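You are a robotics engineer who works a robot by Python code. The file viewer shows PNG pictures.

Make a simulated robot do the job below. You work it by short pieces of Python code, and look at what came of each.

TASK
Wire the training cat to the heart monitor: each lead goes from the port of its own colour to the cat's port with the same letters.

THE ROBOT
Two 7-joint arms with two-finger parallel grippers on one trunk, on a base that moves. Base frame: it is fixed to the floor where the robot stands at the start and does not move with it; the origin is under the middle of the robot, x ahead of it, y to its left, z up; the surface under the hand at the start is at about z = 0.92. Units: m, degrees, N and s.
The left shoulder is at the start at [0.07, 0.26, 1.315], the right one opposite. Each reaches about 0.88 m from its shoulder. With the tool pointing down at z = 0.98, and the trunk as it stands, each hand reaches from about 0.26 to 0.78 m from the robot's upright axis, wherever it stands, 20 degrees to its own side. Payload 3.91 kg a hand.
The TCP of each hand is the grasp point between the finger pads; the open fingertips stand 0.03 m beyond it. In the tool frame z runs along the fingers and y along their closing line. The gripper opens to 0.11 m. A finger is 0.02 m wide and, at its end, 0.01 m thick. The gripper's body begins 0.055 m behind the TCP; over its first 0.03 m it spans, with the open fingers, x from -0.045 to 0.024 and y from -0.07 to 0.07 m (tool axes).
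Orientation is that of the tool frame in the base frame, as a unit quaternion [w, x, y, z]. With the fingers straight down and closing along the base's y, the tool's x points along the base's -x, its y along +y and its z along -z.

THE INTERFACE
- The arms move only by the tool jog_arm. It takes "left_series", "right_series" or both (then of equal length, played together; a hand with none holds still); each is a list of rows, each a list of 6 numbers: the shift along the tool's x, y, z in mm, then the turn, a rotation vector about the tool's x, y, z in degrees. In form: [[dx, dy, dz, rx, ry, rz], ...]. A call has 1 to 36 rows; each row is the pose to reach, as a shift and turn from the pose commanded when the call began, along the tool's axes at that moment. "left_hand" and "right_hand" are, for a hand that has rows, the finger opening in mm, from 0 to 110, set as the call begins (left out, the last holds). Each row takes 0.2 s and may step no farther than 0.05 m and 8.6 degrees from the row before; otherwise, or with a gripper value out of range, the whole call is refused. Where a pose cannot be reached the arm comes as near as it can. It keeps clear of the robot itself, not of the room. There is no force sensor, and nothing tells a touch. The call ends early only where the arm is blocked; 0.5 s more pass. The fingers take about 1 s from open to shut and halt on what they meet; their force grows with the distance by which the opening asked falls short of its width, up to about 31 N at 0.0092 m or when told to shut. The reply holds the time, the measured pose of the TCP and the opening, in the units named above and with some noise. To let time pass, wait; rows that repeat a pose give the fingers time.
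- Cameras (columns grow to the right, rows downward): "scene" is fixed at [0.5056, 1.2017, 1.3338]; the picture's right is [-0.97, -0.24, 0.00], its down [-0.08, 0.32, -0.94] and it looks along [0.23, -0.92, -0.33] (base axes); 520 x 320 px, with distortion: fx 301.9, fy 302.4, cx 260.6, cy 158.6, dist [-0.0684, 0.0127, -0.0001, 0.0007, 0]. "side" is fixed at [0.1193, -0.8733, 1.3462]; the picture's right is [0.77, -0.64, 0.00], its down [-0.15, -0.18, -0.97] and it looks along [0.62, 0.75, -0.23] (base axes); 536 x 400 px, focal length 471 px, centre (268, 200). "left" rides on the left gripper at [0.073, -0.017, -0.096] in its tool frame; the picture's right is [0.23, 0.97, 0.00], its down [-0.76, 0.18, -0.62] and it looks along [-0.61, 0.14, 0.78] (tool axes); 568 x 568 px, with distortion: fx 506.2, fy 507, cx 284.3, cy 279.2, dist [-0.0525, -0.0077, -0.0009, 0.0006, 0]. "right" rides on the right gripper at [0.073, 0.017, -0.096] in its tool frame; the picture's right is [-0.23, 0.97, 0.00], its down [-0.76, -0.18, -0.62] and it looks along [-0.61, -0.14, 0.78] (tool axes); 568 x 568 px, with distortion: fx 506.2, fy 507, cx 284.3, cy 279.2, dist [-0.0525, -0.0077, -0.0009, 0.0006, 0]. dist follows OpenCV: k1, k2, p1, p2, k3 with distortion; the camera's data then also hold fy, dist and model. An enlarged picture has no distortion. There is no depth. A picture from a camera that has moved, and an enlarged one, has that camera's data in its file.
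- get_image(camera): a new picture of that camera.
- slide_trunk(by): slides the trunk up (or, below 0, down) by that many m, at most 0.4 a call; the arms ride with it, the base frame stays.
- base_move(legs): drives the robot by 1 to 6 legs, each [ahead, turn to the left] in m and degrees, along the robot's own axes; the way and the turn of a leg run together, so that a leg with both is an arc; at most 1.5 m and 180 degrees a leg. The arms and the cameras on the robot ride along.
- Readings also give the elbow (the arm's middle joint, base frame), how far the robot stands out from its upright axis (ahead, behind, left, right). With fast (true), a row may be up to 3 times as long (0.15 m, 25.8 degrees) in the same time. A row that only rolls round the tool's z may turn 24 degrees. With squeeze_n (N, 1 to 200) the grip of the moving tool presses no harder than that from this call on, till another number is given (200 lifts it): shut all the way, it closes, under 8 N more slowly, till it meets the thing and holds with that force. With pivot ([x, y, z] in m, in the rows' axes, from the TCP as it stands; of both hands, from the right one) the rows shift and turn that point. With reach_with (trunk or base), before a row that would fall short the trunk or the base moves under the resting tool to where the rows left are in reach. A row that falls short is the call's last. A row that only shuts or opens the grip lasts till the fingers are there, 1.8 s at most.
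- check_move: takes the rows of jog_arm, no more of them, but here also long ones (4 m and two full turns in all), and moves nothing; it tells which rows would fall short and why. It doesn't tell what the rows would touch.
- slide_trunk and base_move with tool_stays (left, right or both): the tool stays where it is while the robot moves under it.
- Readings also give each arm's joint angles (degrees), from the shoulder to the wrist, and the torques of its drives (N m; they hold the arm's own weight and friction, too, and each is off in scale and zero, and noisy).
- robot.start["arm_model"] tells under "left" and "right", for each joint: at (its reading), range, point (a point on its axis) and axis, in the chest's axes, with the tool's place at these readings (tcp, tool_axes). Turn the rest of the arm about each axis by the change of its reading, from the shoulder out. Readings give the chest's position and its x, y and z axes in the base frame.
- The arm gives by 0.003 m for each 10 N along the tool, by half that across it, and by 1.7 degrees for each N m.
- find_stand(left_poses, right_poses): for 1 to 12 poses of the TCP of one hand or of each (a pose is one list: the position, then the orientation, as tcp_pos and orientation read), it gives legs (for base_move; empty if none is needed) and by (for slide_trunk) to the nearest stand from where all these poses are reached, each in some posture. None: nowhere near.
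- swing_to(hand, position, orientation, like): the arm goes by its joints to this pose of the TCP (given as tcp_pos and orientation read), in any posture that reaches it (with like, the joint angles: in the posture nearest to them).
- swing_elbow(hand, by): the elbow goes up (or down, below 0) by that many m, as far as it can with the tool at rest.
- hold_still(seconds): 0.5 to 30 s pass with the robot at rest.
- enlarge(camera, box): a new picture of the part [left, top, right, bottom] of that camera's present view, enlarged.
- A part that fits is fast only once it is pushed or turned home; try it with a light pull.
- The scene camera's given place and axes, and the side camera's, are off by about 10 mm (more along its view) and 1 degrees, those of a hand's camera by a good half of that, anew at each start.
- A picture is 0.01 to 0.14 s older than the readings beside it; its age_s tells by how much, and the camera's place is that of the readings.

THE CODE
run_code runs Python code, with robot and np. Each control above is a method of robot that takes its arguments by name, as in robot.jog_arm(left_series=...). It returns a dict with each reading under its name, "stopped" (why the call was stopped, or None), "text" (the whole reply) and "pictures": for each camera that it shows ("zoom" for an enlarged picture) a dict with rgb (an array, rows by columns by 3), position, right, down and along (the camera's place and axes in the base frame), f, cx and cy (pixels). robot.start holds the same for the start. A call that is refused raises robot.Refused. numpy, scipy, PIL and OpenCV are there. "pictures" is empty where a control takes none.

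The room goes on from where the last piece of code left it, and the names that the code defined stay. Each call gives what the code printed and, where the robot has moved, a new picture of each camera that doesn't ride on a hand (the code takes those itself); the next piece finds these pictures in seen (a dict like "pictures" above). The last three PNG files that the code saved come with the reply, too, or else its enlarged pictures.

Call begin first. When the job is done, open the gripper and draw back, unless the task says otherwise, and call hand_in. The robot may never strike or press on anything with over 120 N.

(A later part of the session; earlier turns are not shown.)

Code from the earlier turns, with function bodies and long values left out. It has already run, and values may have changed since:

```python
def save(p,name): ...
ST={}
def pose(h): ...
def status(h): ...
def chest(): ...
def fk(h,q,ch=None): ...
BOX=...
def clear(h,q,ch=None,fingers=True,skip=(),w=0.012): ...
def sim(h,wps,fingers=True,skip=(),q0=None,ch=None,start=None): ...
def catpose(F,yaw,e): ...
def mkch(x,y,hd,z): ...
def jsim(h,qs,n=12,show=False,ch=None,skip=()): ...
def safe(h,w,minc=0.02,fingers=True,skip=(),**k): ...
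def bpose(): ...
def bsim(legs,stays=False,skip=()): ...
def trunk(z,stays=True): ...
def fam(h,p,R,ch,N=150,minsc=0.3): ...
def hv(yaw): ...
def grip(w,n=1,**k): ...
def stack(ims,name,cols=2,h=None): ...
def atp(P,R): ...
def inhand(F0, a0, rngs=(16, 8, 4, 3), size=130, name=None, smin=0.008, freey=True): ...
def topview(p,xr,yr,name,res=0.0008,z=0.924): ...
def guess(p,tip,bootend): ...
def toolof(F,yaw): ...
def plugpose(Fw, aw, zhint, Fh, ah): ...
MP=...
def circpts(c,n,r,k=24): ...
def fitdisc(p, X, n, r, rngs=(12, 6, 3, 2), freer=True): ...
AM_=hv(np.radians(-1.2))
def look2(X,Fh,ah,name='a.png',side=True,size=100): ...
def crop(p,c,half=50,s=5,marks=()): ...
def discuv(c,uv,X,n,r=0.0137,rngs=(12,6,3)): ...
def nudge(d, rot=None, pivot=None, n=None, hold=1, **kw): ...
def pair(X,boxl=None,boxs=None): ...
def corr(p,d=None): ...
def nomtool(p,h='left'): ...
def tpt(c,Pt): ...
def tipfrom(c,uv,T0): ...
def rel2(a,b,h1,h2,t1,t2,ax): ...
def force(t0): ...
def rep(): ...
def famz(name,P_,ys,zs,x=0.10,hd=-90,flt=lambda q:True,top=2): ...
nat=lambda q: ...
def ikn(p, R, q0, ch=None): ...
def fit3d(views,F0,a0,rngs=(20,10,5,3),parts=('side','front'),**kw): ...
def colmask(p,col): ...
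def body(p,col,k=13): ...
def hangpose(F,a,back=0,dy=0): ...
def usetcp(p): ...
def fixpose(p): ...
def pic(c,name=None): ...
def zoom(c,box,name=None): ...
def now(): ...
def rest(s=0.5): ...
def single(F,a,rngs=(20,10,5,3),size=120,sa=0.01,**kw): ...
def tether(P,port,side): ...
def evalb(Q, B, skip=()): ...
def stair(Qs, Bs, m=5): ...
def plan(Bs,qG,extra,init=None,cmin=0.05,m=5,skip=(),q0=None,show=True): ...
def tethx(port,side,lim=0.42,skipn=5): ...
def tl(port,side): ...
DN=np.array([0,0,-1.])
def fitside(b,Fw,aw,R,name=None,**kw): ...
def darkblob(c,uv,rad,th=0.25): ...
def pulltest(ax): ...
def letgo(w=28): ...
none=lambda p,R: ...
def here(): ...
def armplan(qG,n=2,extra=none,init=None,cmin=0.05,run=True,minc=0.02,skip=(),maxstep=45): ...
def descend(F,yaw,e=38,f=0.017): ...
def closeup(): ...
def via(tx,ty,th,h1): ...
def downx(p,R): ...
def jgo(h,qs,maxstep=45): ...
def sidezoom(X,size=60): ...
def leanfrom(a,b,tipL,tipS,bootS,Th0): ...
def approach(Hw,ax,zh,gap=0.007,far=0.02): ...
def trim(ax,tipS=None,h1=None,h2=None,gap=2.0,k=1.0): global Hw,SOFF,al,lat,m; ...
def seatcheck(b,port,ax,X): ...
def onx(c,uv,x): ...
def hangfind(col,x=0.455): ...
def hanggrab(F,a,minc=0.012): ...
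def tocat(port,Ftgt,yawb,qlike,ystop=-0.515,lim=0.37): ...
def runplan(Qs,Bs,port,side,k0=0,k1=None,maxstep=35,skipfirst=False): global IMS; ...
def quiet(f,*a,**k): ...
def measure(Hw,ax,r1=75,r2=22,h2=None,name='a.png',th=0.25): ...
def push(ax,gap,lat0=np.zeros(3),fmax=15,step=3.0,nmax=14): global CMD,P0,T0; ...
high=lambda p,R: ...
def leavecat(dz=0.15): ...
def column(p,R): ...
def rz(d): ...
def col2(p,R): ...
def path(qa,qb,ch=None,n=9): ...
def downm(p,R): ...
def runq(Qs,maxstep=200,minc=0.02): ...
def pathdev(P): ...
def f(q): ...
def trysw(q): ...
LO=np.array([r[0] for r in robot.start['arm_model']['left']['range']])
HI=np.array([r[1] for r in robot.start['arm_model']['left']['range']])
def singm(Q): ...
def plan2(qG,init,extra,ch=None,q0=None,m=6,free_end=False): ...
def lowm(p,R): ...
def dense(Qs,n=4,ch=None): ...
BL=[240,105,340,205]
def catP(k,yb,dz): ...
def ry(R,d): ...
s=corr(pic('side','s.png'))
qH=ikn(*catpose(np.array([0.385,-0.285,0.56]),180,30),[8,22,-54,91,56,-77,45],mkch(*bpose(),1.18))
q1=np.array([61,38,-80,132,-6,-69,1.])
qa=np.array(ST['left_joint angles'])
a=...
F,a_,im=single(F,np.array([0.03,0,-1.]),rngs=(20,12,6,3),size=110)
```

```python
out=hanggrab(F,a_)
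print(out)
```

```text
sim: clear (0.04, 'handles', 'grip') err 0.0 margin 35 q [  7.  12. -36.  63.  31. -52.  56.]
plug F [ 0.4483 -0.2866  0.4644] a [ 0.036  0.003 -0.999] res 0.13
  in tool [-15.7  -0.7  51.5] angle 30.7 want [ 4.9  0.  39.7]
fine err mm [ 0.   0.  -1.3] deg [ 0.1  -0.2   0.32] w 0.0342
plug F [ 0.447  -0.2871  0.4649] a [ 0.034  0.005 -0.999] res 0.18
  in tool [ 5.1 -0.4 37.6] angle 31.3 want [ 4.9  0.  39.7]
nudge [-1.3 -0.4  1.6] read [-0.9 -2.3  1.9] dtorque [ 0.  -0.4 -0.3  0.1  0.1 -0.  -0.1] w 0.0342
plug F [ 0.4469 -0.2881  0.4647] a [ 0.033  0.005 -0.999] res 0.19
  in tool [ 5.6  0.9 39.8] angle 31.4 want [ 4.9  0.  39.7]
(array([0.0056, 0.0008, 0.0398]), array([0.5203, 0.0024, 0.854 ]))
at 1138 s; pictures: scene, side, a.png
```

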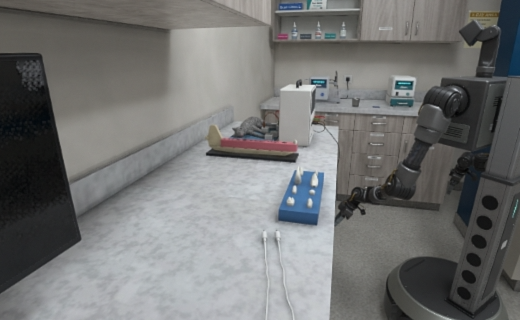

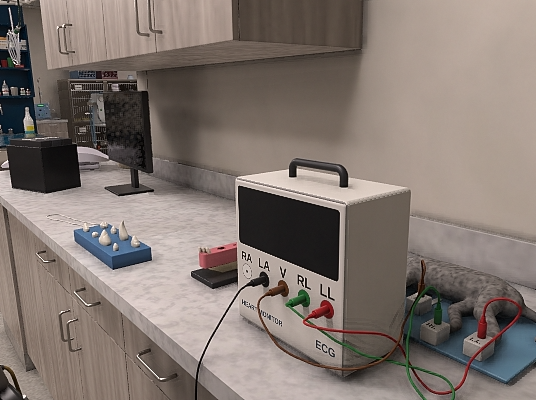

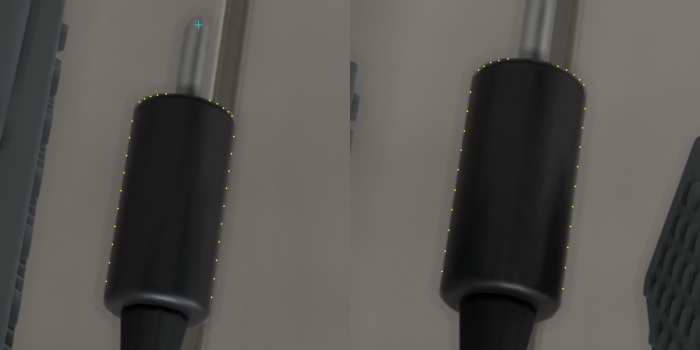

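```python
Fh,ah=out
closeup()
Fh[1]=0; ah[1]=0; ah/=np.linalg.norm(ah)
p,R=pose('left')
print(safe('left',[(p+np.array([-0.03,0,0.015]),R),(np.array([0.36,-0.31,0.61]),R)],minc=0.01,step=0.02))
trunk(1.42,stays=False)
pic('left','l2.png')
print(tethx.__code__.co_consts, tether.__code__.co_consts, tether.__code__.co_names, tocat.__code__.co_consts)
```

```text
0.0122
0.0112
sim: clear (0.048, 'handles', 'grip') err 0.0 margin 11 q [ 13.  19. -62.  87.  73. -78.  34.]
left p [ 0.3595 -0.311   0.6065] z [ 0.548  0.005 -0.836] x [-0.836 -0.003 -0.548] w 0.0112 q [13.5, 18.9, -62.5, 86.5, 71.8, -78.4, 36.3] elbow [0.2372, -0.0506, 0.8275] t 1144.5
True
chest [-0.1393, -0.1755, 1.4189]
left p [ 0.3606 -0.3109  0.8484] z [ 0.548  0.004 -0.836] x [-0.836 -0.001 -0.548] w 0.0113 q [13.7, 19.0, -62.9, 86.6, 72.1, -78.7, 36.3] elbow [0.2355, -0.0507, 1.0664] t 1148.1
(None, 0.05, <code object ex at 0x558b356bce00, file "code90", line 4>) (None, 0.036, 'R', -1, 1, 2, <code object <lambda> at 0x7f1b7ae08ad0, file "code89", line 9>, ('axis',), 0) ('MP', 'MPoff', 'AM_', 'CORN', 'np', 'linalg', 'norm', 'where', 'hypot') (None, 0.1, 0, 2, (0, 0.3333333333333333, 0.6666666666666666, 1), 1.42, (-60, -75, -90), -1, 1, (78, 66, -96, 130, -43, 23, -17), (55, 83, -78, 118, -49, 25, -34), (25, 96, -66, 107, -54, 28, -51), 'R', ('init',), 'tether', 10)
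at 1148 s; pictures: scene, side, l2.png
```

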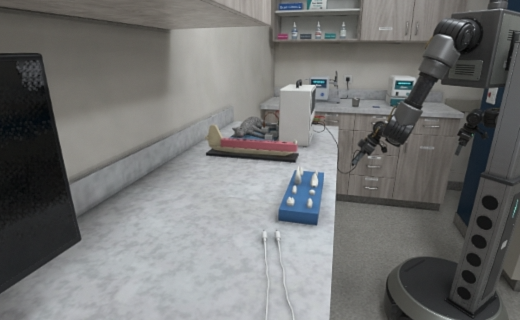

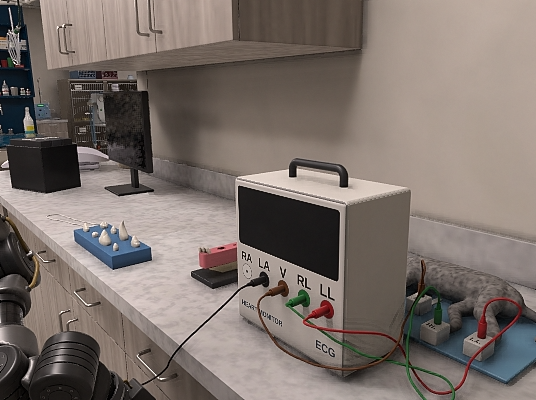

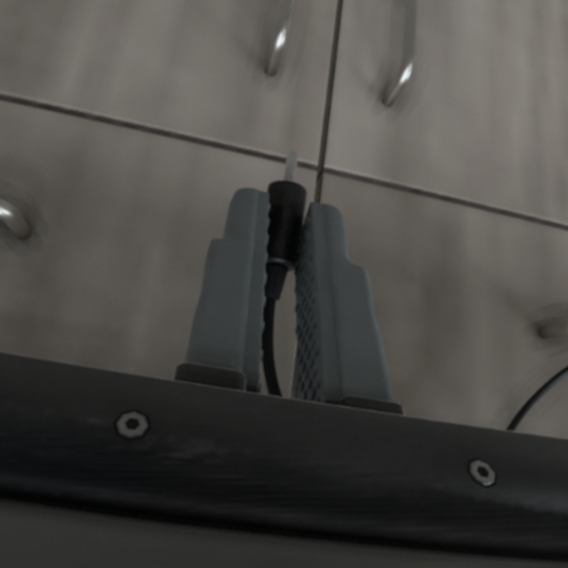

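```python
import time
BOX['brownc']=([0.80,-0.47,0.95],[0.885,-0.40,1.04])
def margin(q): return float(np.min(np.minimum(q-LO,HI-q)))
rows=[]
t0=time.time()
for yb in (0,20,35):
  for (bx,by,hd) in ((0.12,-0.15,-90),(0.12,-0.25,-90),(0.12,-0.35,-90),(0.12,-0.25,-70),(0.12,-0.35,-70),(0.12,-0.35,-55),(0.12,-0.45,-55),(0.12,-0.45,-70)):
    ch=mkch(bx,by,hd,1.42); P_=catP('LA',yb,0.0); bestr=None
    for q0 in ([40,96,-110,70,-31,53,-17],[54,97,-122,67,-20,55,8],[20,100,-90,75,-45,50,-20],[60,80,-120,70,-30,50,0]):
        q=ikn(*P_,q0,ch); err=np.linalg.norm(fk('left',q,ch)[0]-P_[0])
        if err>0.002: continue
        c=clear('left',q,ch,fingers=False,skip=('legs','counter'))
        sc=min(c[0]/0.04,margin(q)/25)
        if bestr is None or sc>bestr[0]: bestr=(sc,np.round(q),c,margin(q),fk('left',q,ch)[2][3].round(2))
    print(yb,(bx,by,hd),bestr)
print(time.time()-t0)
```

```text
0 (0.12, -0.15, -90) (0.025, array([ 43.,  87., -97.,  59., -53.,  52., -25.]), (0.001, 'brownc', 'grip'), 30.5529999943272, array([ 0.76, -0.25,  1.38]))
0 (0.12, -0.25, -90) (0.025, array([  40.,   95., -114.,   70.,  -26.,   54.,  -15.]), (0.001, 'brownc', 'grip'), 32.97606658254935, array([ 0.76, -0.31,  1.42]))
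0 (0.12, -0.35, -90) (0.025, array([  49.,   98., -144.,   70.,    2.,   56.,   -6.]), (0.001, 'brownc', 'grip'), 2.5111122653095492, array([ 0.76, -0.38,  1.42]))
0 (0.12, -0.25, -70) (0.025, array([ 62.,  69., -97.,  51., -79.,  37., -43.]), (0.001, 'brownc', 'grip'), 5.07317859631425, array([ 0.76, -0.24,  1.34]))
0 (0.12, -0.35, -70) (0.025, array([ 46.,  80., -85.,  59., -76.,  36., -47.]), (0.001, 'brownc', 'grip'), 8.46372812536589, array([ 0.76, -0.27,  1.36]))
0 (0.12, -0.35, -55) (0.025, array([  83.,   56., -135.,   56.,  -61.,   50.,  -35.]), (0.001, 'brownc', 'grip'), 11.833767237137977, array([ 0.75, -0.27,  1.37]))
0 (0.12, -0.45, -55) (0.025, array([  83.,   66., -139.,   59.,  -61.,   48.,  -43.]), (0.001, 'brownc', 'grip'), 8.143177209281504, array([ 0.75, -0.3 ,  1.38]))
0 (0.12, -0.45, -70) (0.025, array([ 37.,  88., -93.,  62., -62.,  45., -49.]), (0.001, 'brownc', 'grip'), 21.893746253283666, array([ 0.75, -0.32,  1.38]))
20 (0.12, -0.15, -90) (0.4, array([  49.,   94., -113.,   71.,  -21.,   51.,   12.]), (0.016, 'brownc', 'grip'), 33.89942304243628, array([ 0.76, -0.21,  1.41]))
20 (0.12, -0.25, -90) (0.4, array([  53.,  100., -134.,   74.,   -3.,   52.,   14.]), (0.016, 'brownc', 'grip'), 13.237166193026383, array([ 0.76, -0.27,  1.43]))
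20 (0.12, -0.35, -90) (0.0, array([ 103.,  115., -147.,   56.,  -68.,   45.,  -40.]), (0.016, 'brownc', 'grip'), 0.0, array([ 0.73, -0.28,  1.36]))
20 (0.12, -0.25, -70) (0.4, array([ 50.,  79., -84.,  64., -65.,  38., -16.]), (0.016, 'brownc', 'grip'), 19.308751037522654, array([ 0.76, -0.18,  1.35]))
20 (0.12, -0.35, -70) (0.4, array([ 44.,  88., -92.,  70., -52.,  44., -17.]), (0.016, 'brownc', 'grip'), 32.26088037925742, array([ 0.75, -0.23,  1.39]))
20 (0.12, -0.35, -55) (0.4, array([  80.,   66., -125.,   63.,  -56.,   45.,  -15.]), (0.016, 'brownc', 'grip'), 21.95032672819316, array([ 0.75, -0.21,  1.37]))
20 (0.12, -0.45, -55) (0.4, array([  80.,   74., -130.,   62.,  -57.,   47.,  -25.]), (0.016, 'brownc', 'grip'), 17.453743135973298, array([ 0.74, -0.25,  1.38]))
20 (0.12, -0.45, -70) (0.4, array([  41.,   93., -107.,   69.,  -36.,   52.,  -17.]), (0.016, 'brownc', 'grip'), 40.42408699599979, array([ 0.74, -0.3 ,  1.41]))
35 (0.12, -0.15, -90) (0.575, array([  58.,   98., -125.,   77.,   -8.,   45.,   31.]), (0.023, 'cat', 'grip'), 21.92811773347826, array([ 0.76, -0.19,  1.42]))
35 (0.12, -0.25, -90) (0.16714698183274324, array([  66.,  105., -143.,   77.,   -1.,   48.,   26.]), (0.023, 'cat', 'grip'), 4.1786745458185806, array([ 0.75, -0.24,  1.43]))
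35 (0.12, -0.35, -90) (2.7284841053187846e-14, array([  87.,  118., -147.,   69.,  -36.,   51.,   -6.]), (0.023, 'cat', 'grip'), 6.821210263296962e-13, array([ 0.72, -0.26,  1.4 ]))
35 (0.12, -0.25, -70) (0.575, array([ 49.,  85., -91.,  75., -44.,  38.,   9.]), (0.023, 'cat', 'grip'), 40.0387260853492, array([ 0.76, -0.14,  1.38]))
35 (0.12, -0.35, -70) (0.575, array([  49.,   93., -104.,   77.,  -32.,   44.,    7.]), (0.023, 'cat', 'grip'), 42.704833691305325, array([ 0.75, -0.2 ,  1.41]))
35 (0.12, -0.35, -55) (0.575, array([ 54.,  72., -81.,  64., -68.,  32., -10.]), (0.023, 'cat', 'grip'), 16.294615110610764, array([ 0.73, -0.15,  1.34]))
35 (0.12, -0.45, -55) (0.575, array([ 49.,  80., -85.,  63., -64.,  39., -18.]), (0.023, 'cat', 'grip'), 20.164476123055735, array([ 0.72, -0.21,  1.36]))
35 (0.12, -0.45, -70) (0.575, array([  48.,   97., -120.,   73.,  -15.,   52.,    7.]), (0.023, 'cat', 'grip'), 26.780447720326507, array([ 0.74, -0.27,  1.42]))
4.5038228034973145
at 1148 s; pictures: none, as the robot has not moved
```

```python
def Pv(F,yb): return plugpose(np.array(F,float),DN,-hv(np.radians(yb)),Fh,ah)
b0=np.array(bpose()); d=hv(np.radians(b0[2]))[:2]
def Bat(s,hd=None): return [b0[0]+s*d[0],b0[1]+s*d[1],b0[2] if hd is None else hd,1.42]
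chain=[(Bat(0),(0.42,-0.27,1.06),175),(Bat(0),(0.52,-0.18,1.10),160),(Bat(0),(0.60,-0.11,1.11),135),(Bat(0),(0.66,-0.11,1.11),110),(Bat(0.12),(0.66,-0.11,1.11),110),(Bat(0.12),(0.73,-0.11,1.11),85),(Bat(0.24),(0.73,-0.11,1.11),85),(Bat(0.24),(0.79,-0.13,1.11),65),(Bat(0.35),(0.79,-0.13,1.11),65),(Bat(0.35,-70),(0.79,-0.13,1.11),65),(Bat(0.35,-70),(0.82,-0.22,1.09),40),(Bat(0.35,-70),(0.80,-0.34,1.0),25)]
for B,F_,yb in chain:
    ch=mkch(*B); P_=Pv(F_,yb)
    print(np.round(B,2),F_,yb,'teth',np.round(tether(np.array([F_])+np.array([0,0,0.036]),'LA','L'),2))
    res=quiet(fam,'left',*P_,ch,N=30,minsc=0.3)
    for r_ in res[:3]: print('     ',r_)
```

```text
[ -0.14  -0.18 -46.2    1.42] (0.42, -0.27, 1.06) 175 teth [0.16]

left p [ 0.3606 -0.3109  0.8484] z [ 0.548  0.004 -0.836] x [-0.836 -0.001 -0.548] w 0.0113 q [13.7, 19.0, -62.9, 86.6, 72.1, -78.7, 36.3] elbow [0.2355, -0.0507, 1.0664] t 1148.1
base [ -0.1402  -0.1785 -46.2   ]
[ -0.14  -0.18 -46.2    1.42] (0.52, -0.18, 1.1) 160 teth [0.16]

left p [ 0.3606 -0.3109  0.8484] z [ 0.548  0.004 -0.836] x [-0.836 -0.001 -0.548] w 0.0113 q [13.7, 19.0, -62.9, 86.6, 72.1, -78.7, 36.3] elbow [0.2355, -0.0507, 1.0664] t 1148.1
base [ -0.1402  -0.1785 -46.2   ]
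[ -0.14  -0.18 -46.2    1.42] (0.6, -0.11, 1.11) 135 teth [0.21]

left p [ 0.3606 -0.3109  0.8484] z [ 0.548  0.004 -0.836] x [-0.836 -0.001 -0.548] w 0.0113 q [13.7, 19.0, -62.9, 86.6, 72.1, -78.7, 36.3] elbow [0.2355, -0.0507, 1.0664] t 1148.1
base [ -0.1402  -0.1785 -46.2   ]
      (1.65, 33, 0.174, [33.0, 93.0, -46.0, 111.0, -47.0, -12.0, 106.0], [0.38, 0.2, 1.43])
      (1.59, 32, 0.174, [-18.0, 110.0, -19.0, 112.0, -20.0, -8.0, 114.0], [0.4, 0.15, 1.53])
      (1.39, 28, 0.174, [-35.0, 85.0, 30.0, 110.0, -56.0, -14.0, 103.0], [0.38, 0.2, 1.39])
[ -0.14  -0.18 -46.2    1.42] (0.66, -0.11, 1.11) 110 teth [0.24]

left p [ 0.3606 -0.3109  0.8484] z [ 0.548  0.004 -0.836] x [-0.836 -0.001 -0.548] w 0.0113 q [13.7, 19.0, -62.9, 86.6, 72.1, -78.7, 36.3] elbow [0.2355, -0.0507, 1.0664] t 1148.1
base [ -0.1402  -0.1785 -46.2   ]
      (1.49, 30, 0.106, [-36.0, 114.0, -10.0, 88.0, -8.0, 23.0, 92.0], [0.42, 0.11, 1.52])
      (1.0, 20, 0.084, [34.0, 81.0, -32.0, 81.0, -64.0, 7.0, 62.0], [0.41, 0.16, 1.37])
      (0.7, 14, 0.093, [118.0, 84.0, -133.0, 85.0, -46.0, 16.0, 72.0], [0.41, 0.16, 1.43])
[ -0.06  -0.27 -46.2    1.42] (0.66, -0.11, 1.11) 110 teth [0.24]

left p [ 0.3606 -0.3109  0.8484] z [ 0.548  0.004 -0.836] x [-0.836 -0.001 -0.548] w 0.0113 q [13.7, 19.0, -62.9, 86.6, 72.1, -78.7, 36.3] elbow [0.2355, -0.0507, 1.0664] t 1148.1
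base [ -0.1402  -0.1785 -46.2   ]
      (1.6, 39, 0.096, [21.0, 108.0, -58.0, 104.0, -21.0, 17.0, 78.0], [0.43, 0.13, 1.51])
      (1.49, 30, 0.1, [-10.0, 117.0, -49.0, 104.0, 6.0, 18.0, 88.0], [0.46, 0.07, 1.57])
      (0.63, 13, 0.082, [133.0, 107.0, -124.0, 99.0, -71.0, 5.0, 61.0], [0.41, 0.16, 1.35])
[ -0.06  -0.27 -46.2    1.42] (0.73, -0.11, 1.11) 85 teth [0.28]

left p [ 0.3606 -0.3109  0.8484] z [ 0.548  0.004 -0.836] x [-0.836 -0.001 -0.548] w 0.0113 q [13.7, 19.0, -62.9, 86.6, 72.1, -78.7, 36.3] elbow [0.2355, -0.0507, 1.0664] t 1148.1
base [ -0.1402  -0.1785 -46.2   ]
      (0.48, 25, 0.029, [-41.0, 116.0, -27.0, 73.0, 17.0, 49.0, 79.0], [0.51, 0.02, 1.52])
[  0.03  -0.35 -46.2    1.42] (0.73, -0.11, 1.11) 85 teth [0.28]

left p [ 0.3606 -0.3109  0.8484] z [ 0.548  0.004 -0.836] x [-0.836 -0.001 -0.548] w 0.0113 q [13.7, 19.0, -62.9, 86.6, 72.1, -78.7, 36.3] elbow [0.2355, -0.0507, 1.0664] t 1148.1
base [ -0.1402  -0.1785 -46.2   ]
[  0.03  -0.35 -46.2    1.42] (0.79, -0.13, 1.11) 65 teth [0.33]

left p [ 0.3606 -0.3109  0.8484] z [ 0.548  0.004 -0.836] x [-0.836 -0.001 -0.548] w 0.0113 q [13.7, 19.0, -62.9, 86.6, 72.1, -78.7, 36.3] elbow [0.2355, -0.0507, 1.0664] t 1148.1
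base [ -0.1402  -0.1785 -46.2   ]
[  0.1   -0.43 -46.2    1.42] (0.79, -0.13, 1.11) 65 teth [0.33]

left p [ 0.3606 -0.3109  0.8484] z [ 0.548  0.004 -0.836] x [-0.836 -0.001 -0.548] w 0.0113 q [13.7, 19.0, -62.9, 86.6, 72.1, -78.7, 36.3] elbow [0.2355, -0.0507, 1.0664] t 1148.1
base [ -0.1402  -0.1785 -46.2   ]
[  0.1   -0.43 -70.     1.42] (0.79, -0.13, 1.11) 65 teth [0.33]

left p [ 0.3606 -0.3109  0.8484] z [ 0.548  0.004 -0.836] x [-0.836 -0.001 -0.548] w 0.0113 q [13.7, 19.0, -62.9, 86.6, 72.1, -78.7, 36.3] elbow [0.2355, -0.0507, 1.0664] t 1148.1
base [ -0.1402  -0.1785 -46.2   ]
      (0.59, 12, 0.045, [70.0, 116.0, -125.0, 46.0, -72.0, 71.0, -31.0], [0.65, -0.16, 1.45])
      (0.49, 21, 0.03, [58.0, 122.0, -126.0, 62.0, -30.0, 71.0, 5.0], [0.63, -0.14, 1.5])
[  0.1   -0.43 -70.     1.42] (0.82, -0.22, 1.09) 40 teth [0.34]

left p [ 0.3606 -0.3109  0.8484] z [ 0.548  0.004 -0.836] x [-0.836 -0.001 -0.548] w 0.0113 q [13.7, 19.0, -62.9, 86.6, 72.1, -78.7, 36.3] elbow [0.2355, -0.0507, 1.0664] t 1148.1
base [ -0.1402  -0.1785 -46.2   ]
      (1.76, 35, 0.126, [31.0, 110.0, -112.0, 66.0, -7.0, 72.0, 9.0], [0.69, -0.22, 1.5])
      (1.4, 28, 0.11, [26.0, 108.0, -119.0, 64.0, 24.0, 71.0, 32.0], [0.7, -0.23, 1.5])
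      (0.66, 13, 0.136, [52.0, 103.0, -111.0, 48.0, -71.0, 70.0, -41.0], [0.71, -0.23, 1.45])
[  0.1   -0.43 -70.     1.42] (0.8, -0.34, 1.0) 25 teth [0.41]

left p [ 0.3606 -0.3109  0.8484] z [ 0.548  0.004 -0.836] x [-0.836 -0.001 -0.548] w 0.0113 q [13.7, 19.0, -62.9, 86.6, 72.1, -78.7, 36.3] elbow [0.2355, -0.0507, 1.0664] t 1148.1
base [ -0.1402  -0.1785 -46.2   ]
      (1.47, 49, 0.088, [10.0, 98.0, -77.0, 71.0, -31.0, 56.0, -8.0], [0.73, -0.28, 1.45])
      (1.4, 43, 0.084, [-23.0, 102.0, -62.0, 74.0, 2.0, 58.0, 13.0], [0.73, -0.31, 1.46])
      (0.97, 19, 0.091, [82.0, 96.0, -127.0, 63.0, -65.0, 48.0, -30.0], [0.72, -0.26, 1.4])
at 1148 s; pictures: none, as the robot has not moved
```

```python
def Rl(yb,e):
    h=hv(np.radians(yb)); e=np.radians(e); z=-np.sin(e)*h-np.cos(e)*np.array([0,0,1.]); x=np.cos(e)*h-np.sin(e)*np.array([0,0,1.])
    return np.c_[x,np.cross(z,x),z]
import io,contextlib
def mute(f,*a,**k):
    with contextlib.redirect_stdout(io.StringIO()): return f(*a,**k)
chain=[(Bat(0),(0.40,-0.30,1.08),170,20),(Bat(0),(0.50,-0.20,1.16),150,5),(Bat(0),(0.60,-0.12,1.16),125,5),(Bat(0),(0.66,-0.125,1.16),100,5),(Bat(0.12),(0.66,-0.125,1.16),100,5),(Bat(0.12),(0.73,-0.125,1.15),75,5),(Bat(0.24),(0.73,-0.125,1.15),75,5),(Bat(0.24),(0.79,-0.14,1.15),55,10),(Bat(0.35),(0.79,-0.14,1.15),55,10),(Bat(0.35,-70),(0.79,-0.14,1.15),55,10),(Bat(0.35,-70),(0.83,-0.22,1.12),40,25),(Bat(0.35,-70),(0.815,-0.335,1.04),25,32)]
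q=np.array([-7,93,-109,62,6,52,-47.]); q=np.array([40,98,-105,70,-30,55,-10.]); res=[]
for B,p_,yb,e_ in chain[::-1]:
    ch=mkch(*B); q=ikn(np.array(p_),Rl(yb,e_),q,ch); res.append(q)
    print(np.round(B,2),p_,yb,np.round(q),np.round(np.linalg.norm(fk('left',q,ch)[0]-p_),3),clear('left',q,ch),round(margin(q)))
```

```text
[  0.1   -0.43 -70.     1.42] (0.815, -0.335, 1.04) 25 [ 34.  96. -91.  68. -48.  55. -19.] 0.0 (0.037, 'mon', 'grip') 36
[  0.1   -0.43 -70.     1.42] (0.83, -0.22, 1.12) 40 [  39.  112. -104.   71.  -35.   58.   -7.] 0.0 (0.05, 'mon', 'grip') 35
[  0.1   -0.43 -70.     1.42] (0.79, -0.14, 1.15) 55 [  48.  129. -109.   87.  -36.   37.    3.] 0.0 (0.044, 'mon', 'grip') 18
[  0.1   -0.43 -46.2    1.42] (0.79, -0.14, 1.15) 55 [ 20. 106. -48.  89. -62.  25.   5.] 0.0 (0.028, 'cab', 'fore') 22
[  0.03  -0.35 -46.2    1.42] (0.79, -0.14, 1.15) 55 [ 114.   80. -124.   66.  -83.   18.   -4.] 0.0 (0.022, 'cab', 'fore') 1
[  0.03  -0.35 -46.2    1.42] (0.73, -0.125, 1.15) 75 [ 59.  93. -63.  91. -84.   6.  30.] 0.0 (0.025, 'cab', 'fore') 0
[ -0.06  -0.27 -46.2    1.42] (0.73, -0.125, 1.15) 75 [  97.   73. -102.   66.  -84.    8.   24.] 0.0 (0.033, 'mon', 'grip') 0
[ -0.06  -0.27 -46.2    1.42] (0.66, -0.125, 1.16) 100 [ 106.   84. -108.   94.  -84.    4.   67.] 0.0 (0.038, 'mon', 'grip') 0
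[ -0.14  -0.18 -46.2    1.42] (0.66, -0.125, 1.16) 100 [ 102.   63. -111.   66.  -78.   12.   59.] 0.0 (0.038, 'mon', 'grip') 6
[ -0.14  -0.18 -46.2    1.42] (0.6, -0.12, 1.16) 125 [ 101.   72. -105.   89.  -81.    3.   98.] 0.0 (0.042, 'mon', 'grip') 3
[ -0.14  -0.18 -46.2    1.42] (0.5, -0.2, 1.16) 150 [  99.   65. -102.  112.  -83.   -2.  153.] 0.0 (0.052, 'mon', 'grip') 1
Traceback (most recent call last):
  File "code231", line 11, in <module>
    print(np.round(B,2),p_,yb,np.round(q),np.round(np.linalg.norm(fk('left',q,ch)[0]-p_),3),clear('left',q,ch),round(margin(q)))
                              ~~~~~~~~^^^
TypeError: loop of ufunc does not support argument 0 of type NoneType which has no callable rint method
at 1148 s; pictures: none, as the robot has not moved
```

```python
def anchorL(P,port):
    A=MP[port]-AM_*0.05; c1=np.array([0.585,-0.19]); c2=np.array([0.755,-0.19])
    out=np.tile(A,(len(P),1))
    w1=np.clip((P[:,0]-0.58)/0.08,0,1)[:,None]; w2=np.clip((-0.15-P[:,1])/0.08,0,1)[:,None]*(P[:,0:1]>0.72)
    out[:,:2]=out[:,:2]*(1-w1)+c1*w1; out[:,:2]=out[:,:2]*(1-w2)+c2*w2
    return out
def winding(P,R,port):
    dd=anchorL(P,port)-P; dd[:,2]=0; dd/=np.linalg.norm(dd,axis=1)[:,None]+1e-6; dd[:,2]=-0.8
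    x=np.einsum('ni,ni->n',dd,R[:,:,0]); y=np.einsum('ni,ni->n',dd,R[:,:,1])
    # cable leaves on the -x side
    return x,y
def leftx(port,lim=0.40):
    tx=tethx(port,'L',lim)
    def ex(p,R):
        x,y=winding(p,R,port)
        wrap=np.maximum(0,x-0.1-np.abs(y)*0.8)/0.15
        low=np.maximum(0,1.09-p[:,2])*np.clip((p[:,0]-0.40)/0.04,0,1)/0.02
        return np.r_[tx(p,R),wrap,low]
    return ex
Bs=[Bat(0),Bat(0),Bat(0),Bat(0.09),Bat(0.18),Bat(0.27),Bat(0.35),Bat(0.35,-58),Bat(0.35,-70)]
chF=mkch(*Bs[-1]); qF=ikn(*Pv((0.815,-0.23,1.09),40),[31,110,-112,66,-7,72,9],chF); print(qF)
init=[[20,35,-62,108,45,-65,55],[28,70,-55,118,-10,-35,85],[25,100,-50,118,-35,-10,100],[20,110,-52,112,-25,5,85],[15,115,-55,110,-25,15,65],[15,118,-58,108,-30,20,45],[20,120,-70,98,-35,30,22],[25,118,-90,85,-25,45,12]]
t0=time.time()
out=plan(Bs,qF,leftx('LA'),init=init,cmin=0.045); Qs=out[0]; print(time.time()-t0)
P_,R_=out[1],out[2]; x_,y_=winding(P_,R_,'LA')
print(np.round(np.degrees(np.unwrap(np.arctan2(y_,-x_))))[::3]); print(np.round(np.hypot(x_,y_),1)[::3]); print(tether(P_,'LA','L').max())
```

```text
[  29.2453  110.4345 -109.2794   68.8182   -7.6149   69.5615    9.8376]
cost 15.51 clear 0.039 mon self 0.078
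   [ -0.14  -0.18 -46.2    1.42] [ -6.  61. -76. 132.  36. -53.  51.] [ 0.23 -0.15  0.93] z [ 0.2 -0.4 -0.9] x [-0.6  0.6 -0.5]
   [ -0.14  -0.18 -46.2    1.42] [ -6.  61. -76. 132.  36. -53.  51.] [ 0.23 -0.15  0.93] z [ 0.2 -0.4 -0.9] x [-0.6  0.6 -0.5]
   [ -0.14  -0.18 -46.2    1.42] [ 17. 108. -55. 132.  13. -34.  64.] [ 0.55 -0.14  1.25] z [ 0.7 -0.6 -0.4] x [ 0.1  0.7 -0.7]
   [ -0.14  -0.18 -46.2    1.42] [ 17. 108. -55. 132.  13. -34.  64.] [ 0.55 -0.14  1.25] z [ 0.7 -0.6 -0.4] x [ 0.1  0.7 -0.7]
   [ -0.14  -0.18 -46.2    1.42] [ 19. 108. -55. 120. -13. -16.  73.] [ 0.57 -0.06  1.16] z [ 0.5 -0.4 -0.8] x [-0.1  0.8 -0.5]
   [ -0.08  -0.24 -46.2    1.42] [ 19. 108. -55. 120. -13. -16.  73.] [ 0.63 -0.13  1.16] z [ 0.5 -0.4 -0.8] x [-0.1  0.8 -0.5]
   [ -0.08  -0.24 -46.2    1.42] [ 17. 111. -56. 114. -25.  -1.  70.] [ 0.61 -0.06  1.14] z [ 0.3 -0.3 -0.9] x [-0.1  0.9 -0.3]
   [ -0.02  -0.31 -46.2    1.42] [ 17. 111. -56. 114. -25.  -1.  70.] [ 0.67 -0.12  1.14] z [ 0.3 -0.3 -0.9] x [-0.1  0.9 -0.3]
   [ -0.02  -0.31 -46.2    1.42] [ 12. 118. -57. 112. -30.   9.  58.] [ 0.64 -0.05  1.15] z [ 0.1 -0.2 -1. ] x [ 0.   1.  -0.2]
   [  0.05  -0.37 -46.2    1.42] [ 12. 118. -57. 112. -30.   9.  58.] [ 0.71 -0.12  1.15] z [ 0.1 -0.2 -1. ] x [ 0.   1.  -0.2]
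   [  0.05  -0.37 -46.2    1.42] [  2. 124. -59. 111. -31.  15.  42.] [ 0.67 -0.05  1.16] z [-0.  0. -1.] x [0.2 1.  0. ]
   [  0.1   -0.43 -46.2    1.42] [  2. 124. -59. 111. -31.  15.  42.] [ 0.73 -0.11  1.16] z [-0.  0. -1.] x [0.2 1.  0. ]
   [  0.1   -0.43 -46.2    1.42] [-20. 134. -64. 106. -22.  21.  28.] [ 0.72 -0.01  1.2 ] z [-0.1  0.3 -0.9] x [0.5 0.8 0.2]
   [  0.1   -0.43 -58.     1.42] [-20. 134. -64. 106. -22.  21.  28.] [ 0.79 -0.14  1.2 ] z [-0.1  0.4 -0.9] x [0.6 0.7 0.2]
   [  0.1   -0.43 -58.     1.42] [-54. 134. -90. 104.   7.  35.  10.] [0.67 0.01 1.28] z [-0.5  0.6 -0.7] x [0.8 0.7 0. ]
   [  0.1   -0.43 -70.     1.42] [-54. 134. -90. 104.   7.  35.  10.] [ 0.75 -0.11  1.28] z [-0.4  0.7 -0.7] x [0.9 0.5 0. ]
   [  0.1   -0.43 -70.     1.42] [  29.  110. -109.   69.   -8.   70.   10.] [ 0.83 -0.22  1.13] z [-0.4 -0.3 -0.9] x [ 0.7  0.5 -0.5]
32.66013979911804
[ 23.  30.  42.  51.  51.  51.  51.  54. -31. -87. -86. -86. -86. -86. -79. -72. -64. -63. -67. -72. -74. -65. -56. -47. -54. -63. -76. -70. -55. -40. -35.
 -46. -57. -67. -50. -35. -20. -21. -29. -38. -37. -21.  -8.   2.  -4. -12. -20.  -5.  19.  37.  43.  39.  33.  28.  17.  -8. -63.]
[0.4 0.4 0.5 0.7 0.7 0.7 0.7 0.5 0.1 0.7 0.9 0.9 0.9 0.9 0.9 0.8 0.8 0.9 0.9 1.  1.  1.  0.9 0.9 0.9 1.  1.1 1.  1.  0.9 0.9 1.  1.  1.  1.  1.  1.  1.  1.
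 1.  1.  1.1 1.1 1.2 1.1 1.1 1.1 1.1 1.2 1.2 1.3 1.2 1.2 1.1 1.  0.7 0.7]
0.40288048092862405
at 1148 s; pictures: none, as the robot has not moved
```

```python
for s_,hd in ((0.35,None),(0.41,None),(0.41,-55),(0.41,-62)):
    ch=mkch(*Bat(s_,hd)); print(np.round(Bat(s_,hd),2))
    for yb in (22,35):
        P_=catP('LA',yb,0.0)
        sk=BOX.pop('legs')
        res=mute(fam,'left',*P_,ch,N=30,minsc=0.1); BOX['legs']=sk
        for r_ in res[:3]: print('   ',yb,r_)
```

```text
[  0.1   -0.43 -46.2    1.42]
    22 (0.69, 18, 0.042, [77.0, 54.0, -126.0, 43.0, -66.0, 54.0, -31.0], [0.71, -0.27, 1.35])
    35 (0.77, 26, 0.046, [77.0, 62.0, -120.0, 54.0, -58.0, 48.0, -13.0], [0.7, -0.22, 1.36])
[  0.14  -0.47 -46.2    1.42]
    22 (0.86, 17, 0.062, [75.0, 67.0, -115.0, 62.0, -67.0, 40.0, -28.0], [0.74, -0.23, 1.36])
    22 (0.11, 2, 0.067, [90.0, 65.0, -145.0, 69.0, -45.0, 48.0, -13.0], [0.74, -0.24, 1.4])
    35 (1.0, 29, 0.06, [76.0, 73.0, -118.0, 69.0, -55.0, 41.0, -10.0], [0.73, -0.2, 1.37])
    35 (0.13, 3, 0.058, [92.0, 70.0, -144.0, 73.0, -38.0, 45.0, 1.0], [0.73, -0.21, 1.4])
[  0.14  -0.47 -55.     1.42]
    22 (1.19, 25, 0.071, [73.0, 80.0, -118.0, 69.0, -59.0, 41.0, -25.0], [0.75, -0.24, 1.38])
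    35 (1.05, 33, 0.063, [67.0, 86.0, -112.0, 74.0, -51.0, 41.0, -10.0], [0.73, -0.21, 1.39])
    35 (1.0, 23, 0.06, [25.0, 85.0, -64.0, 71.0, -61.0, 37.0, -16.0], [0.73, -0.2, 1.37])
    35 (0.67, 13, 0.051, [6.0, 81.0, -36.0, 68.0, -71.0, 32.0, -22.0], [0.72, -0.2, 1.35])
[  0.14  -0.47 -62.     1.42]
    22 (1.25, 30, 0.075, [-9.0, 89.0, -42.0, 71.0, -54.0, 43.0, -25.0], [0.75, -0.25, 1.39])
    22 (0.98, 20, 0.075, [75.0, 90.0, -127.0, 72.0, -51.0, 44.0, -23.0], [0.75, -0.25, 1.4])
    22 (0.54, 11, 0.072, [-55.0, 102.0, -24.0, 78.0, -10.0, 50.0, 2.0], [0.77, -0.3, 1.43])
    35 (1.06, 53, 0.063, [25.0, 94.0, -86.0, 77.0, -31.0, 46.0, -1.0], [0.74, -0.24, 1.42])
    35 (1.05, 52, 0.063, [-6.0, 95.0, -61.0, 78.0, -22.0, 47.0, 4.0], [0.75, -0.25, 1.43])
    35 (1.05, 34, 0.063, [-32.0, 98.0, -44.0, 79.0, -8.0, 48.0, 12.0], [0.76, -0.27, 1.43])
at 1148 s; pictures: none, as the robot has not moved
```

```python
Bs=[Bat(0),Bat(0),Bat(0),Bat(0.08),Bat(0.16),Bat(0.24),Bat(0.31),Bat(0.38)]
chF=mkch(*Bs[-1]); qF=ikn(np.array([0.825,-0.17,1.14]),Rl(50,14),[10,108,-52,90,-45,28,5],chF); print(qF,clear('left',qF,chF))
init=[[0,55,-72,125,40,-58,50],[17,100,-55,130,10,-34,66],[19,108,-55,120,-13,-16,73],[17,111,-56,114,-25,-1,70],[12,116,-57,112,-30,9,58],[5,120,-58,110,-31,15,42],[5,120,-56,105,-35,20,25]]
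out=plan(Bs,qF,leftx('LA'),init=init,cmin=0.045); Qs=out[0]
P_,R_=out[1],out[2]; x_,y_=winding(P_,R_,'LA')
print(np.round(np.degrees(np.unwrap(np.arctan2(y_,-x_))))[::3]); print(tether(P_,'LA','L').max())
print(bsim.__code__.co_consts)
```

```text
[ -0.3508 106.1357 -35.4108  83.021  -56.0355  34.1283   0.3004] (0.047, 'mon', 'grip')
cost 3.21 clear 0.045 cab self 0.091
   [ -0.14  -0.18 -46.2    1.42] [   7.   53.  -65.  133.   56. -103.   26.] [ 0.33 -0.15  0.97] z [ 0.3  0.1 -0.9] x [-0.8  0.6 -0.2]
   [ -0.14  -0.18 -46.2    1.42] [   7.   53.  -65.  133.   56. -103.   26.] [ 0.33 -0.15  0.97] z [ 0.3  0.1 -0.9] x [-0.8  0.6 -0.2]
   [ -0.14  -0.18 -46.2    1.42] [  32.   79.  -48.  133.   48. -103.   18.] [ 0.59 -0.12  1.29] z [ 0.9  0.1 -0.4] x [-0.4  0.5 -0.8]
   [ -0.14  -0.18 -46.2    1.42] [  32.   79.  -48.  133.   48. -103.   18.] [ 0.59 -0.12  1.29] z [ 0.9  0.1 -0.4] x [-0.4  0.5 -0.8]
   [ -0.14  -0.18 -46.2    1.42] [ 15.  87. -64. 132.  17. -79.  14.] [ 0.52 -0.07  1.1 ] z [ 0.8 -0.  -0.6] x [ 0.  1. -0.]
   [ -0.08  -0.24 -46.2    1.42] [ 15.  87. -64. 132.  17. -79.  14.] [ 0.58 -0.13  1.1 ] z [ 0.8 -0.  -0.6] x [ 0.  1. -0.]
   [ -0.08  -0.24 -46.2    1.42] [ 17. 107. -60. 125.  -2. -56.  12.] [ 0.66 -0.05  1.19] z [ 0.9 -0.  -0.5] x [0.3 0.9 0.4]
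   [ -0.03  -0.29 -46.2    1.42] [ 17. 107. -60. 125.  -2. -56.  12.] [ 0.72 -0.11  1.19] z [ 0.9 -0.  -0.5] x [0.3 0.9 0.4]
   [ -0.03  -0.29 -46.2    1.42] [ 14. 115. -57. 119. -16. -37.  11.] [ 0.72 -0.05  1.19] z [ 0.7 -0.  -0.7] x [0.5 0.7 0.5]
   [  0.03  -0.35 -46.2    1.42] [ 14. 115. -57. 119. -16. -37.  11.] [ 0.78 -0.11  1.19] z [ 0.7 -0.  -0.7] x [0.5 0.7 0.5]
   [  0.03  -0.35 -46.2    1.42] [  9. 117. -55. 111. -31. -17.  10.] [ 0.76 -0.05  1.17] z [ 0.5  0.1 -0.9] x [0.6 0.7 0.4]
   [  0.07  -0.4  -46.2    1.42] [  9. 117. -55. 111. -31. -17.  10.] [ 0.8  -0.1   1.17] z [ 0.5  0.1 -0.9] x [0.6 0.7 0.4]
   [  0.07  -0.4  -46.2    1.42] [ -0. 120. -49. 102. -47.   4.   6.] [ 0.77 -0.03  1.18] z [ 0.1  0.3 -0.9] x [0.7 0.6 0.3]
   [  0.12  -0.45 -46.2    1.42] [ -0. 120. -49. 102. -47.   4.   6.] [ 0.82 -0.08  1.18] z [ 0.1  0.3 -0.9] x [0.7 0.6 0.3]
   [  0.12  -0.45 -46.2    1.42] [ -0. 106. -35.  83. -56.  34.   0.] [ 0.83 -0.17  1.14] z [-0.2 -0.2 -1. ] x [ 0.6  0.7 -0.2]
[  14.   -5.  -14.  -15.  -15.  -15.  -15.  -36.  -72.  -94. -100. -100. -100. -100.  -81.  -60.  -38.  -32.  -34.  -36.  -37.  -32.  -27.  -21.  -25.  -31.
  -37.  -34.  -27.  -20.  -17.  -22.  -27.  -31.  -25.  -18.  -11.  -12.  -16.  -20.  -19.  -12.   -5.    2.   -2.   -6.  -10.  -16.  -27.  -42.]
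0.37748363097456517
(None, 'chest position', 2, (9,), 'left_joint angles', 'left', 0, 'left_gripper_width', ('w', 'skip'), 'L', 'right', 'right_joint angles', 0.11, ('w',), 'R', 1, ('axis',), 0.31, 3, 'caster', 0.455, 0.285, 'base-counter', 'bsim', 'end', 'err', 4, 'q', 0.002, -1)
at 1148 s; pictures: none, as the robot has not moved
```

```python
qa=np.array(ST['left_joint angles'])
Q1=[qa,np.array([8,50,-66,125,55,-74,30.]),np.array([16,78,-58,135,36,-74,22.]),np.array([17,92,-60,131,14,-68,14.])]
for i in range(3):
    for t in (0.25,0.5,0.75,1):
        q=Q1[i]+(Q1[i+1]-Q1[i])*t; p_,R_=fk('left',q)[:2]; x_,y_=winding(p_[None],R_[None],'LA')
        print(np.round(q),p_.round(2),R_[:,2].round(1),clear('left',q),np.degrees(np.arctan2(y_,-x_)).round(),tether(p_[None],'LA','L').round(2))
print(jsim('left',Q1[1:]))
q=Q1[-1]; print(fk('left',q,mkch(*Bs[3]))[0],clear('left',q,mkch(*Bs[3])))
```

```text
[ 12.  27. -64.  96.  68. -78.  35.] [ 0.38 -0.29  0.87] [ 0.6 -0.1 -0.8] (0.054, 'counter', 'grip') [26.] [0.24]
[ 11.  34. -64. 106.  64. -76.  33.] [ 0.39 -0.27  0.9 ] [ 0.6 -0.1 -0.8] (0.042, 'counter', 'grip') [29.] [0.22]
[  9.  42. -65. 115.  59. -75.  32.] [ 0.39 -0.25  0.93] [ 0.6 -0.2 -0.8] (0.039, 'counter', 'grip') [33.] [0.2]
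[  8.  50. -66. 125.  55. -74.  30.] [ 0.38 -0.23  0.97] [ 0.6 -0.3 -0.8] (0.055, 'counter', 'grip') [40.] [0.2]
[ 10.  57. -64. 128.  50. -74.  28.] [ 0.42 -0.21  1.01] [ 0.6 -0.3 -0.7] (0.061, 'counter', 'grip') [-9.] [0.15]
[ 12.  64. -62. 130.  46. -74.  26.] [ 0.46 -0.2   1.05] [ 0.7 -0.3 -0.7] (0.059, 'plugs', 'grip') [-61.] [0.13]
[ 14.  71. -60. 132.  41. -74.  24.] [ 0.49 -0.18  1.09] [ 0.7 -0.3 -0.6] (0.065, 'mon', 'grip') [-70.] [0.14]
[ 16.  78. -58. 135.  36. -74.  22.] [ 0.52 -0.17  1.14] [ 0.8 -0.3 -0.5] (0.047, 'mon', 'grip') [-70.] [0.17]
[ 16.  82. -58. 134.  30. -72.  20.] [ 0.53 -0.15  1.14] [ 0.8 -0.3 -0.5] (0.048, 'mon', 'grip') [-61.] [0.18]
[ 16.  85. -59. 133.  25. -71.  18.] [ 0.54 -0.14  1.14] [ 0.8 -0.2 -0.5] (0.056, 'mon', 'grip') [-53.] [0.19]
[ 17.  88. -60. 132.  20. -70.  16.] [ 0.55 -0.12  1.15] [ 0.8 -0.2 -0.5] (0.071, 'mon', 'grip') [-44.] [0.21]
[ 17.  92. -60. 131.  14. -68.  14.] [ 0.56 -0.09  1.15] [ 0.8 -0.2 -0.5] (0.091, 'mon', 'grip') [-35.] [0.23]
jsim (0.039, 'counter', 'grip') self 0.075 lo [ 0.05 -0.37  0.82] hi [0.59 0.27 1.49]
0.039
[ 0.6114 -0.1521  1.1488] (0.026, 'mon', 'grip')
at 1148 s; pictures: none, as the robot has not moved
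```

```python
def goq(q,step=20):
    q=np.array(q,float)
    try:
        return jgo('left',[q],step)
    except robot.Refused as ex:
        print('refused -> jog'); qa=np.array(ST['left_joint angles'])
        return safe('left',dense([qa,q],4),minc=0.02,step=0.02,astep=4)
ok=goq(Q1[1]) and goq(Q1[1]*0.4+Q1[2]*0.6)
rest(1)
a=zoom('left',BL); b=zoom('side',sidezoom(tpt(a,Fh),72)); save(a,'a.png'); save(b,'b.png')
```

```text
left p [ 0.3808 -0.2289  0.9673] z [ 0.555 -0.296 -0.778] x [-0.62   0.476 -0.624] w 0.0114 q [7.7, 48.2, -66.3, 125.0, 62.1, -73.9, 22.5] elbow [0.3206, 0.1043, 1.1501] t 1150.8
left p [ 0.4743 -0.1934  1.0672] z [ 0.713 -0.289 -0.639] x [-0.323  0.674 -0.665] w 0.0115 q [10.3, 65.2, -58.1, 131.1, 46.3, -74.1, 20.7] elbow [0.3738, 0.1487, 1.2411] t 1152.2
at 1154 s; pictures: scene, side, a.png, b.png
```

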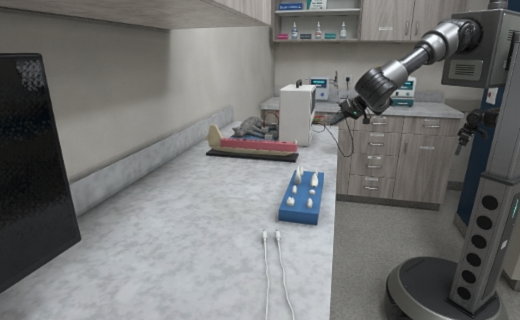

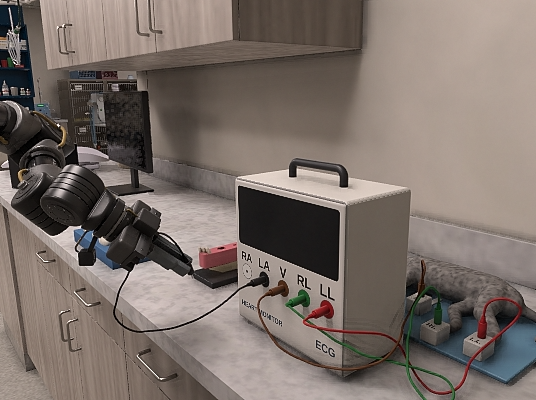

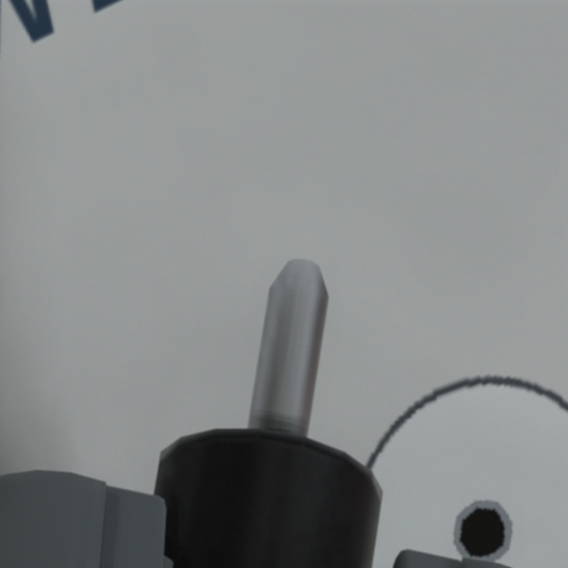

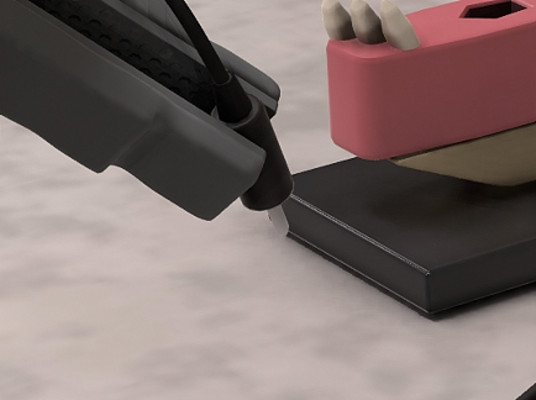

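```python
Th,ah,SOFF=leanfrom(a,b,(303,268),(284,233),(222,78),Fh+ah*0.014)
Fh=Th-ah*0.014; print(Th,ah,SOFF)
zoom('side',[70,180,290,345],'b.png'); zoom('scene',[300,70,400,170],'z.png')
```

```text
Th [14.2  0.2 52.3] triangulated [14.   1.1 50.3] skew 1.41
length 50.3 angle 37.5
[0.0142 0.0002 0.0523] [0.609  0.     0.7932] [ -4.4393 -13.0859]
at 1154 s; pictures: b.png, z.png
```

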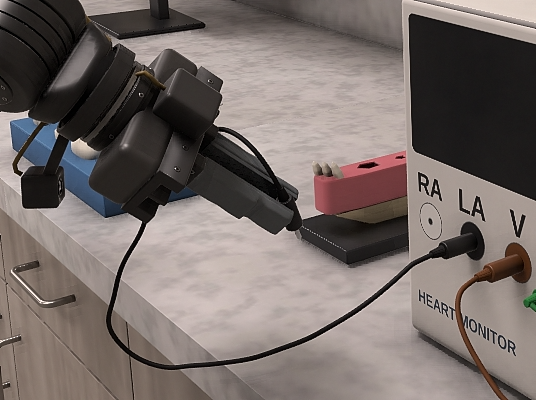

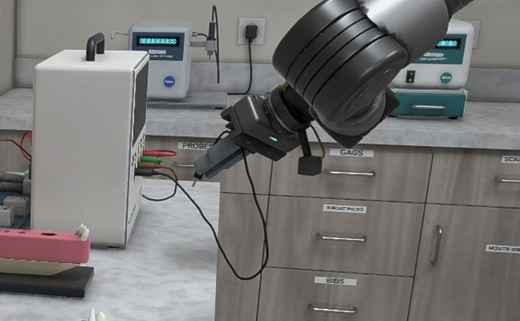

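```python
p,R=pose('left')
for yb,e_ in ((150,30),(150,15),(150,0),(165,15),(130,10),(180,15)):
    for pp in ((0.47,-0.19,1.10),(0.52,-0.14,1.12)):
        print(yb,e_,pp,end=' '); sim('left',[(np.array(pp),Rl(yb,e_))])
```

```text
150 30 (0.47, -0.19, 1.1) sim: clear (0.061, 'plugs', 'grip') err 0.0 margin 1 q [  10.   48.  -31.  132.   82. -111.  -20.]
150 30 (0.52, -0.14, 1.12) sim: clear (0.068, 'mon', 'grip') err 0.0016 margin 1 q [  19.    0.   45.  127.    3. -114.  -32.]
150 15 (0.47, -0.19, 1.1) sim: clear (0.059, 'plugs', 'grip') err 0.0429 margin 1 q [  11.    2.   28.  124.    0. -114.  -12.]
150 15 (0.52, -0.14, 1.12) sim: clear (0.055, 'mon', 'grip') err 0.0513 margin 1 q [  16.    6.   38.  118.   -0. -114.  -22.]
150 0 (0.47, -0.19, 1.1) sim: clear (0.054, 'plugs', 'grip') err 0.0972 margin 1 q [  11.    5.   25.  114.    0. -114.   -9.]
150 0 (0.52, -0.14, 1.12) sim: clear (0.029, 'mon', 'grip') err 0.1023 margin 1 q [  16.   11.   32.  108.    0. -114.  -18.]
165 15 (0.47, -0.19, 1.1) sim: clear (0.059, 'plugs', 'grip') err 0.0424 margin 1 q [   9.    6.   23.  124.    0. -114.    8.]
165 15 (0.52, -0.14, 1.12) sim: clear (0.054, 'mon', 'grip') err 0.0482 margin 1 q [  14.    9.   33.  119.    0. -114.   -3.]
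130 10 (0.47, -0.19, 1.1) sim: clear (0.058, 'plugs', 'grip') err 0.0659 margin 1 q [  12.    1.   30.  120.    0. -114.  -34.]
130 10 (0.52, -0.14, 1.12) sim: clear (0.046, 'mon', 'grip') err 0.0749 margin 1 q [  18.    6.   39.  114.   -0. -114.  -43.]
180 15 (0.47, -0.19, 1.1) sim: clear (0.059, 'plugs', 'grip') err 0.0468 margin 1 q [   7.   10.   18.  124.    0. -114.   27.]
180 15 (0.52, -0.14, 1.12) sim: clear (0.055, 'mon', 'grip') err 0.0497 margin 1 q [  12.   12.   29.  119.    0. -114.   16.]
at 1154 s; pictures: none, as the robot has not moved
```

```python
qa=np.array(ST['left_joint angles'])
for pp,yb,e_ in (((0.55,-0.10,1.13),150,12),((0.55,-0.10,1.13),135,5),((0.52,-0.12,1.12),150,15)):
    res=mute(fam,'left',np.array(pp),Rl(yb,e_),chest(),N=40,minsc=0.2)
    print(pp,yb,e_)
    for r_ in res[:5]: print('    ',r_)
qV=ikn(np.array([0.55,-0.10,1.13]),Rl(145,10),[10,112,-50,115,-30,0,120]); print(qV)
for t in np.linspace(0,1,9):
    q=qa+(qV-qa)*t; p_,R_=fk('left',q)[:2]; print(np.round(q),p_.round(2),'z',R_[:,2].round(1),'x',R_[:,0].round(1),clear('left',q))
```

```text
(0.55, -0.1, 1.13) 150 12
     (1.41, 28, 0.142, [-38.0, 113.0, 9.0, 112.0, -47.0, -3.0, 140.0], [0.43, 0.11, 1.52])
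     (0.64, 13, 0.142, [108.0, 81.0, -118.0, 110.0, -71.0, -9.0, 134.0], [0.43, 0.14, 1.43])
     (0.45, 9, 0.142, [-42.0, 138.0, -19.0, 113.0, -9.0, 1.0, 150.0], [0.43, -0.01, 1.61])
(0.55, -0.1, 1.13) 135 5
     (1.24, 25, 0.132, [-41.0, 119.0, 8.0, 107.0, -45.0, 7.0, 125.0], [0.44, 0.08, 1.54])
     (0.64, 13, 0.132, [104.0, 8.0, 113.0, 105.0, 64.0, 3.0, 159.0], [0.41, -0.25, 1.5])
     (0.23, 5, 0.132, [-45.0, 142.0, -21.0, 109.0, -5.0, 12.0, 138.0], [0.43, -0.05, 1.61])
(0.52, -0.12, 1.12) 150 15
     (1.22, 24, 0.145, [-42.0, 113.0, 12.0, 119.0, -46.0, -12.0, 146.0], [0.43, 0.1, 1.52])
     (0.9, 18, 0.145, [113.0, 79.0, -127.0, 118.0, -66.0, -15.0, 142.0], [0.43, 0.14, 1.44])
     (0.43, 9, 0.145, [-43.0, 138.0, -17.0, 120.0, -9.0, -9.0, 153.0], [0.43, -0.02, 1.6])
     (0.28, 6, 0.145, [104.0, 4.0, 116.0, 119.0, 63.0, -14.0, 166.0], [0.39, -0.27, 1.5])
[-40.3319 111.0018  14.583  110.1116 -51.6109  -0.9543 133.3812]
[ 10.  65. -58. 131.  46. -74.  21.] [ 0.47 -0.19  1.07] z [ 0.7 -0.3 -0.6] x [-0.3  0.7 -0.7] (0.057, 'plugs', 'grip')
[  4.  71. -49. 128.  34. -65.  35.] [ 0.51 -0.18  1.08] z [ 0.8 -0.3 -0.6] x [-0.3  0.6 -0.7] (0.051, 'mon', 'grip')
[ -2.  77. -40. 126.  22. -56.  49.] [ 0.53 -0.17  1.09] z [ 0.7 -0.4 -0.5] x [-0.2  0.6 -0.8] (0.034, 'mon', 'grip')
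[ -9.  82. -31. 123.  10. -47.  63.] [ 0.55 -0.16  1.1 ] z [ 0.7 -0.5 -0.6] x [-0.2  0.6 -0.8] (0.033, 'mon', 'grip')
[-15.  88. -22. 121.  -3. -38.  77.] [ 0.56 -0.15  1.1 ] z [ 0.6 -0.5 -0.6] x [-0.3  0.6 -0.7] (0.031, 'mon', 'grip')
[-21.  94. -13. 118. -15. -28.  91.] [ 0.56 -0.14  1.1 ] z [ 0.5 -0.5 -0.7] x [-0.4  0.6 -0.7] (0.04, 'mon', 'grip')
[-28. 100.  -4. 115. -27. -19. 105.] [ 0.56 -0.12  1.11] z [ 0.4 -0.4 -0.8] x [-0.5  0.7 -0.5] (0.055, 'mon', 'grip')
[-34. 105.   5. 113. -39. -10. 119.] [ 0.56 -0.11  1.12] z [ 0.3 -0.3 -0.9] x [-0.7  0.6 -0.4] (0.068, 'mon', 'grip')
[-40. 111.  15. 110. -52.  -1. 133.] [ 0.55 -0.1   1.13] z [ 0.1 -0.1 -1. ] x [-0.8  0.6 -0.2] (0.068, 'mon', 'grip')
at 1154 s; pictures: none, as the robot has not moved
```

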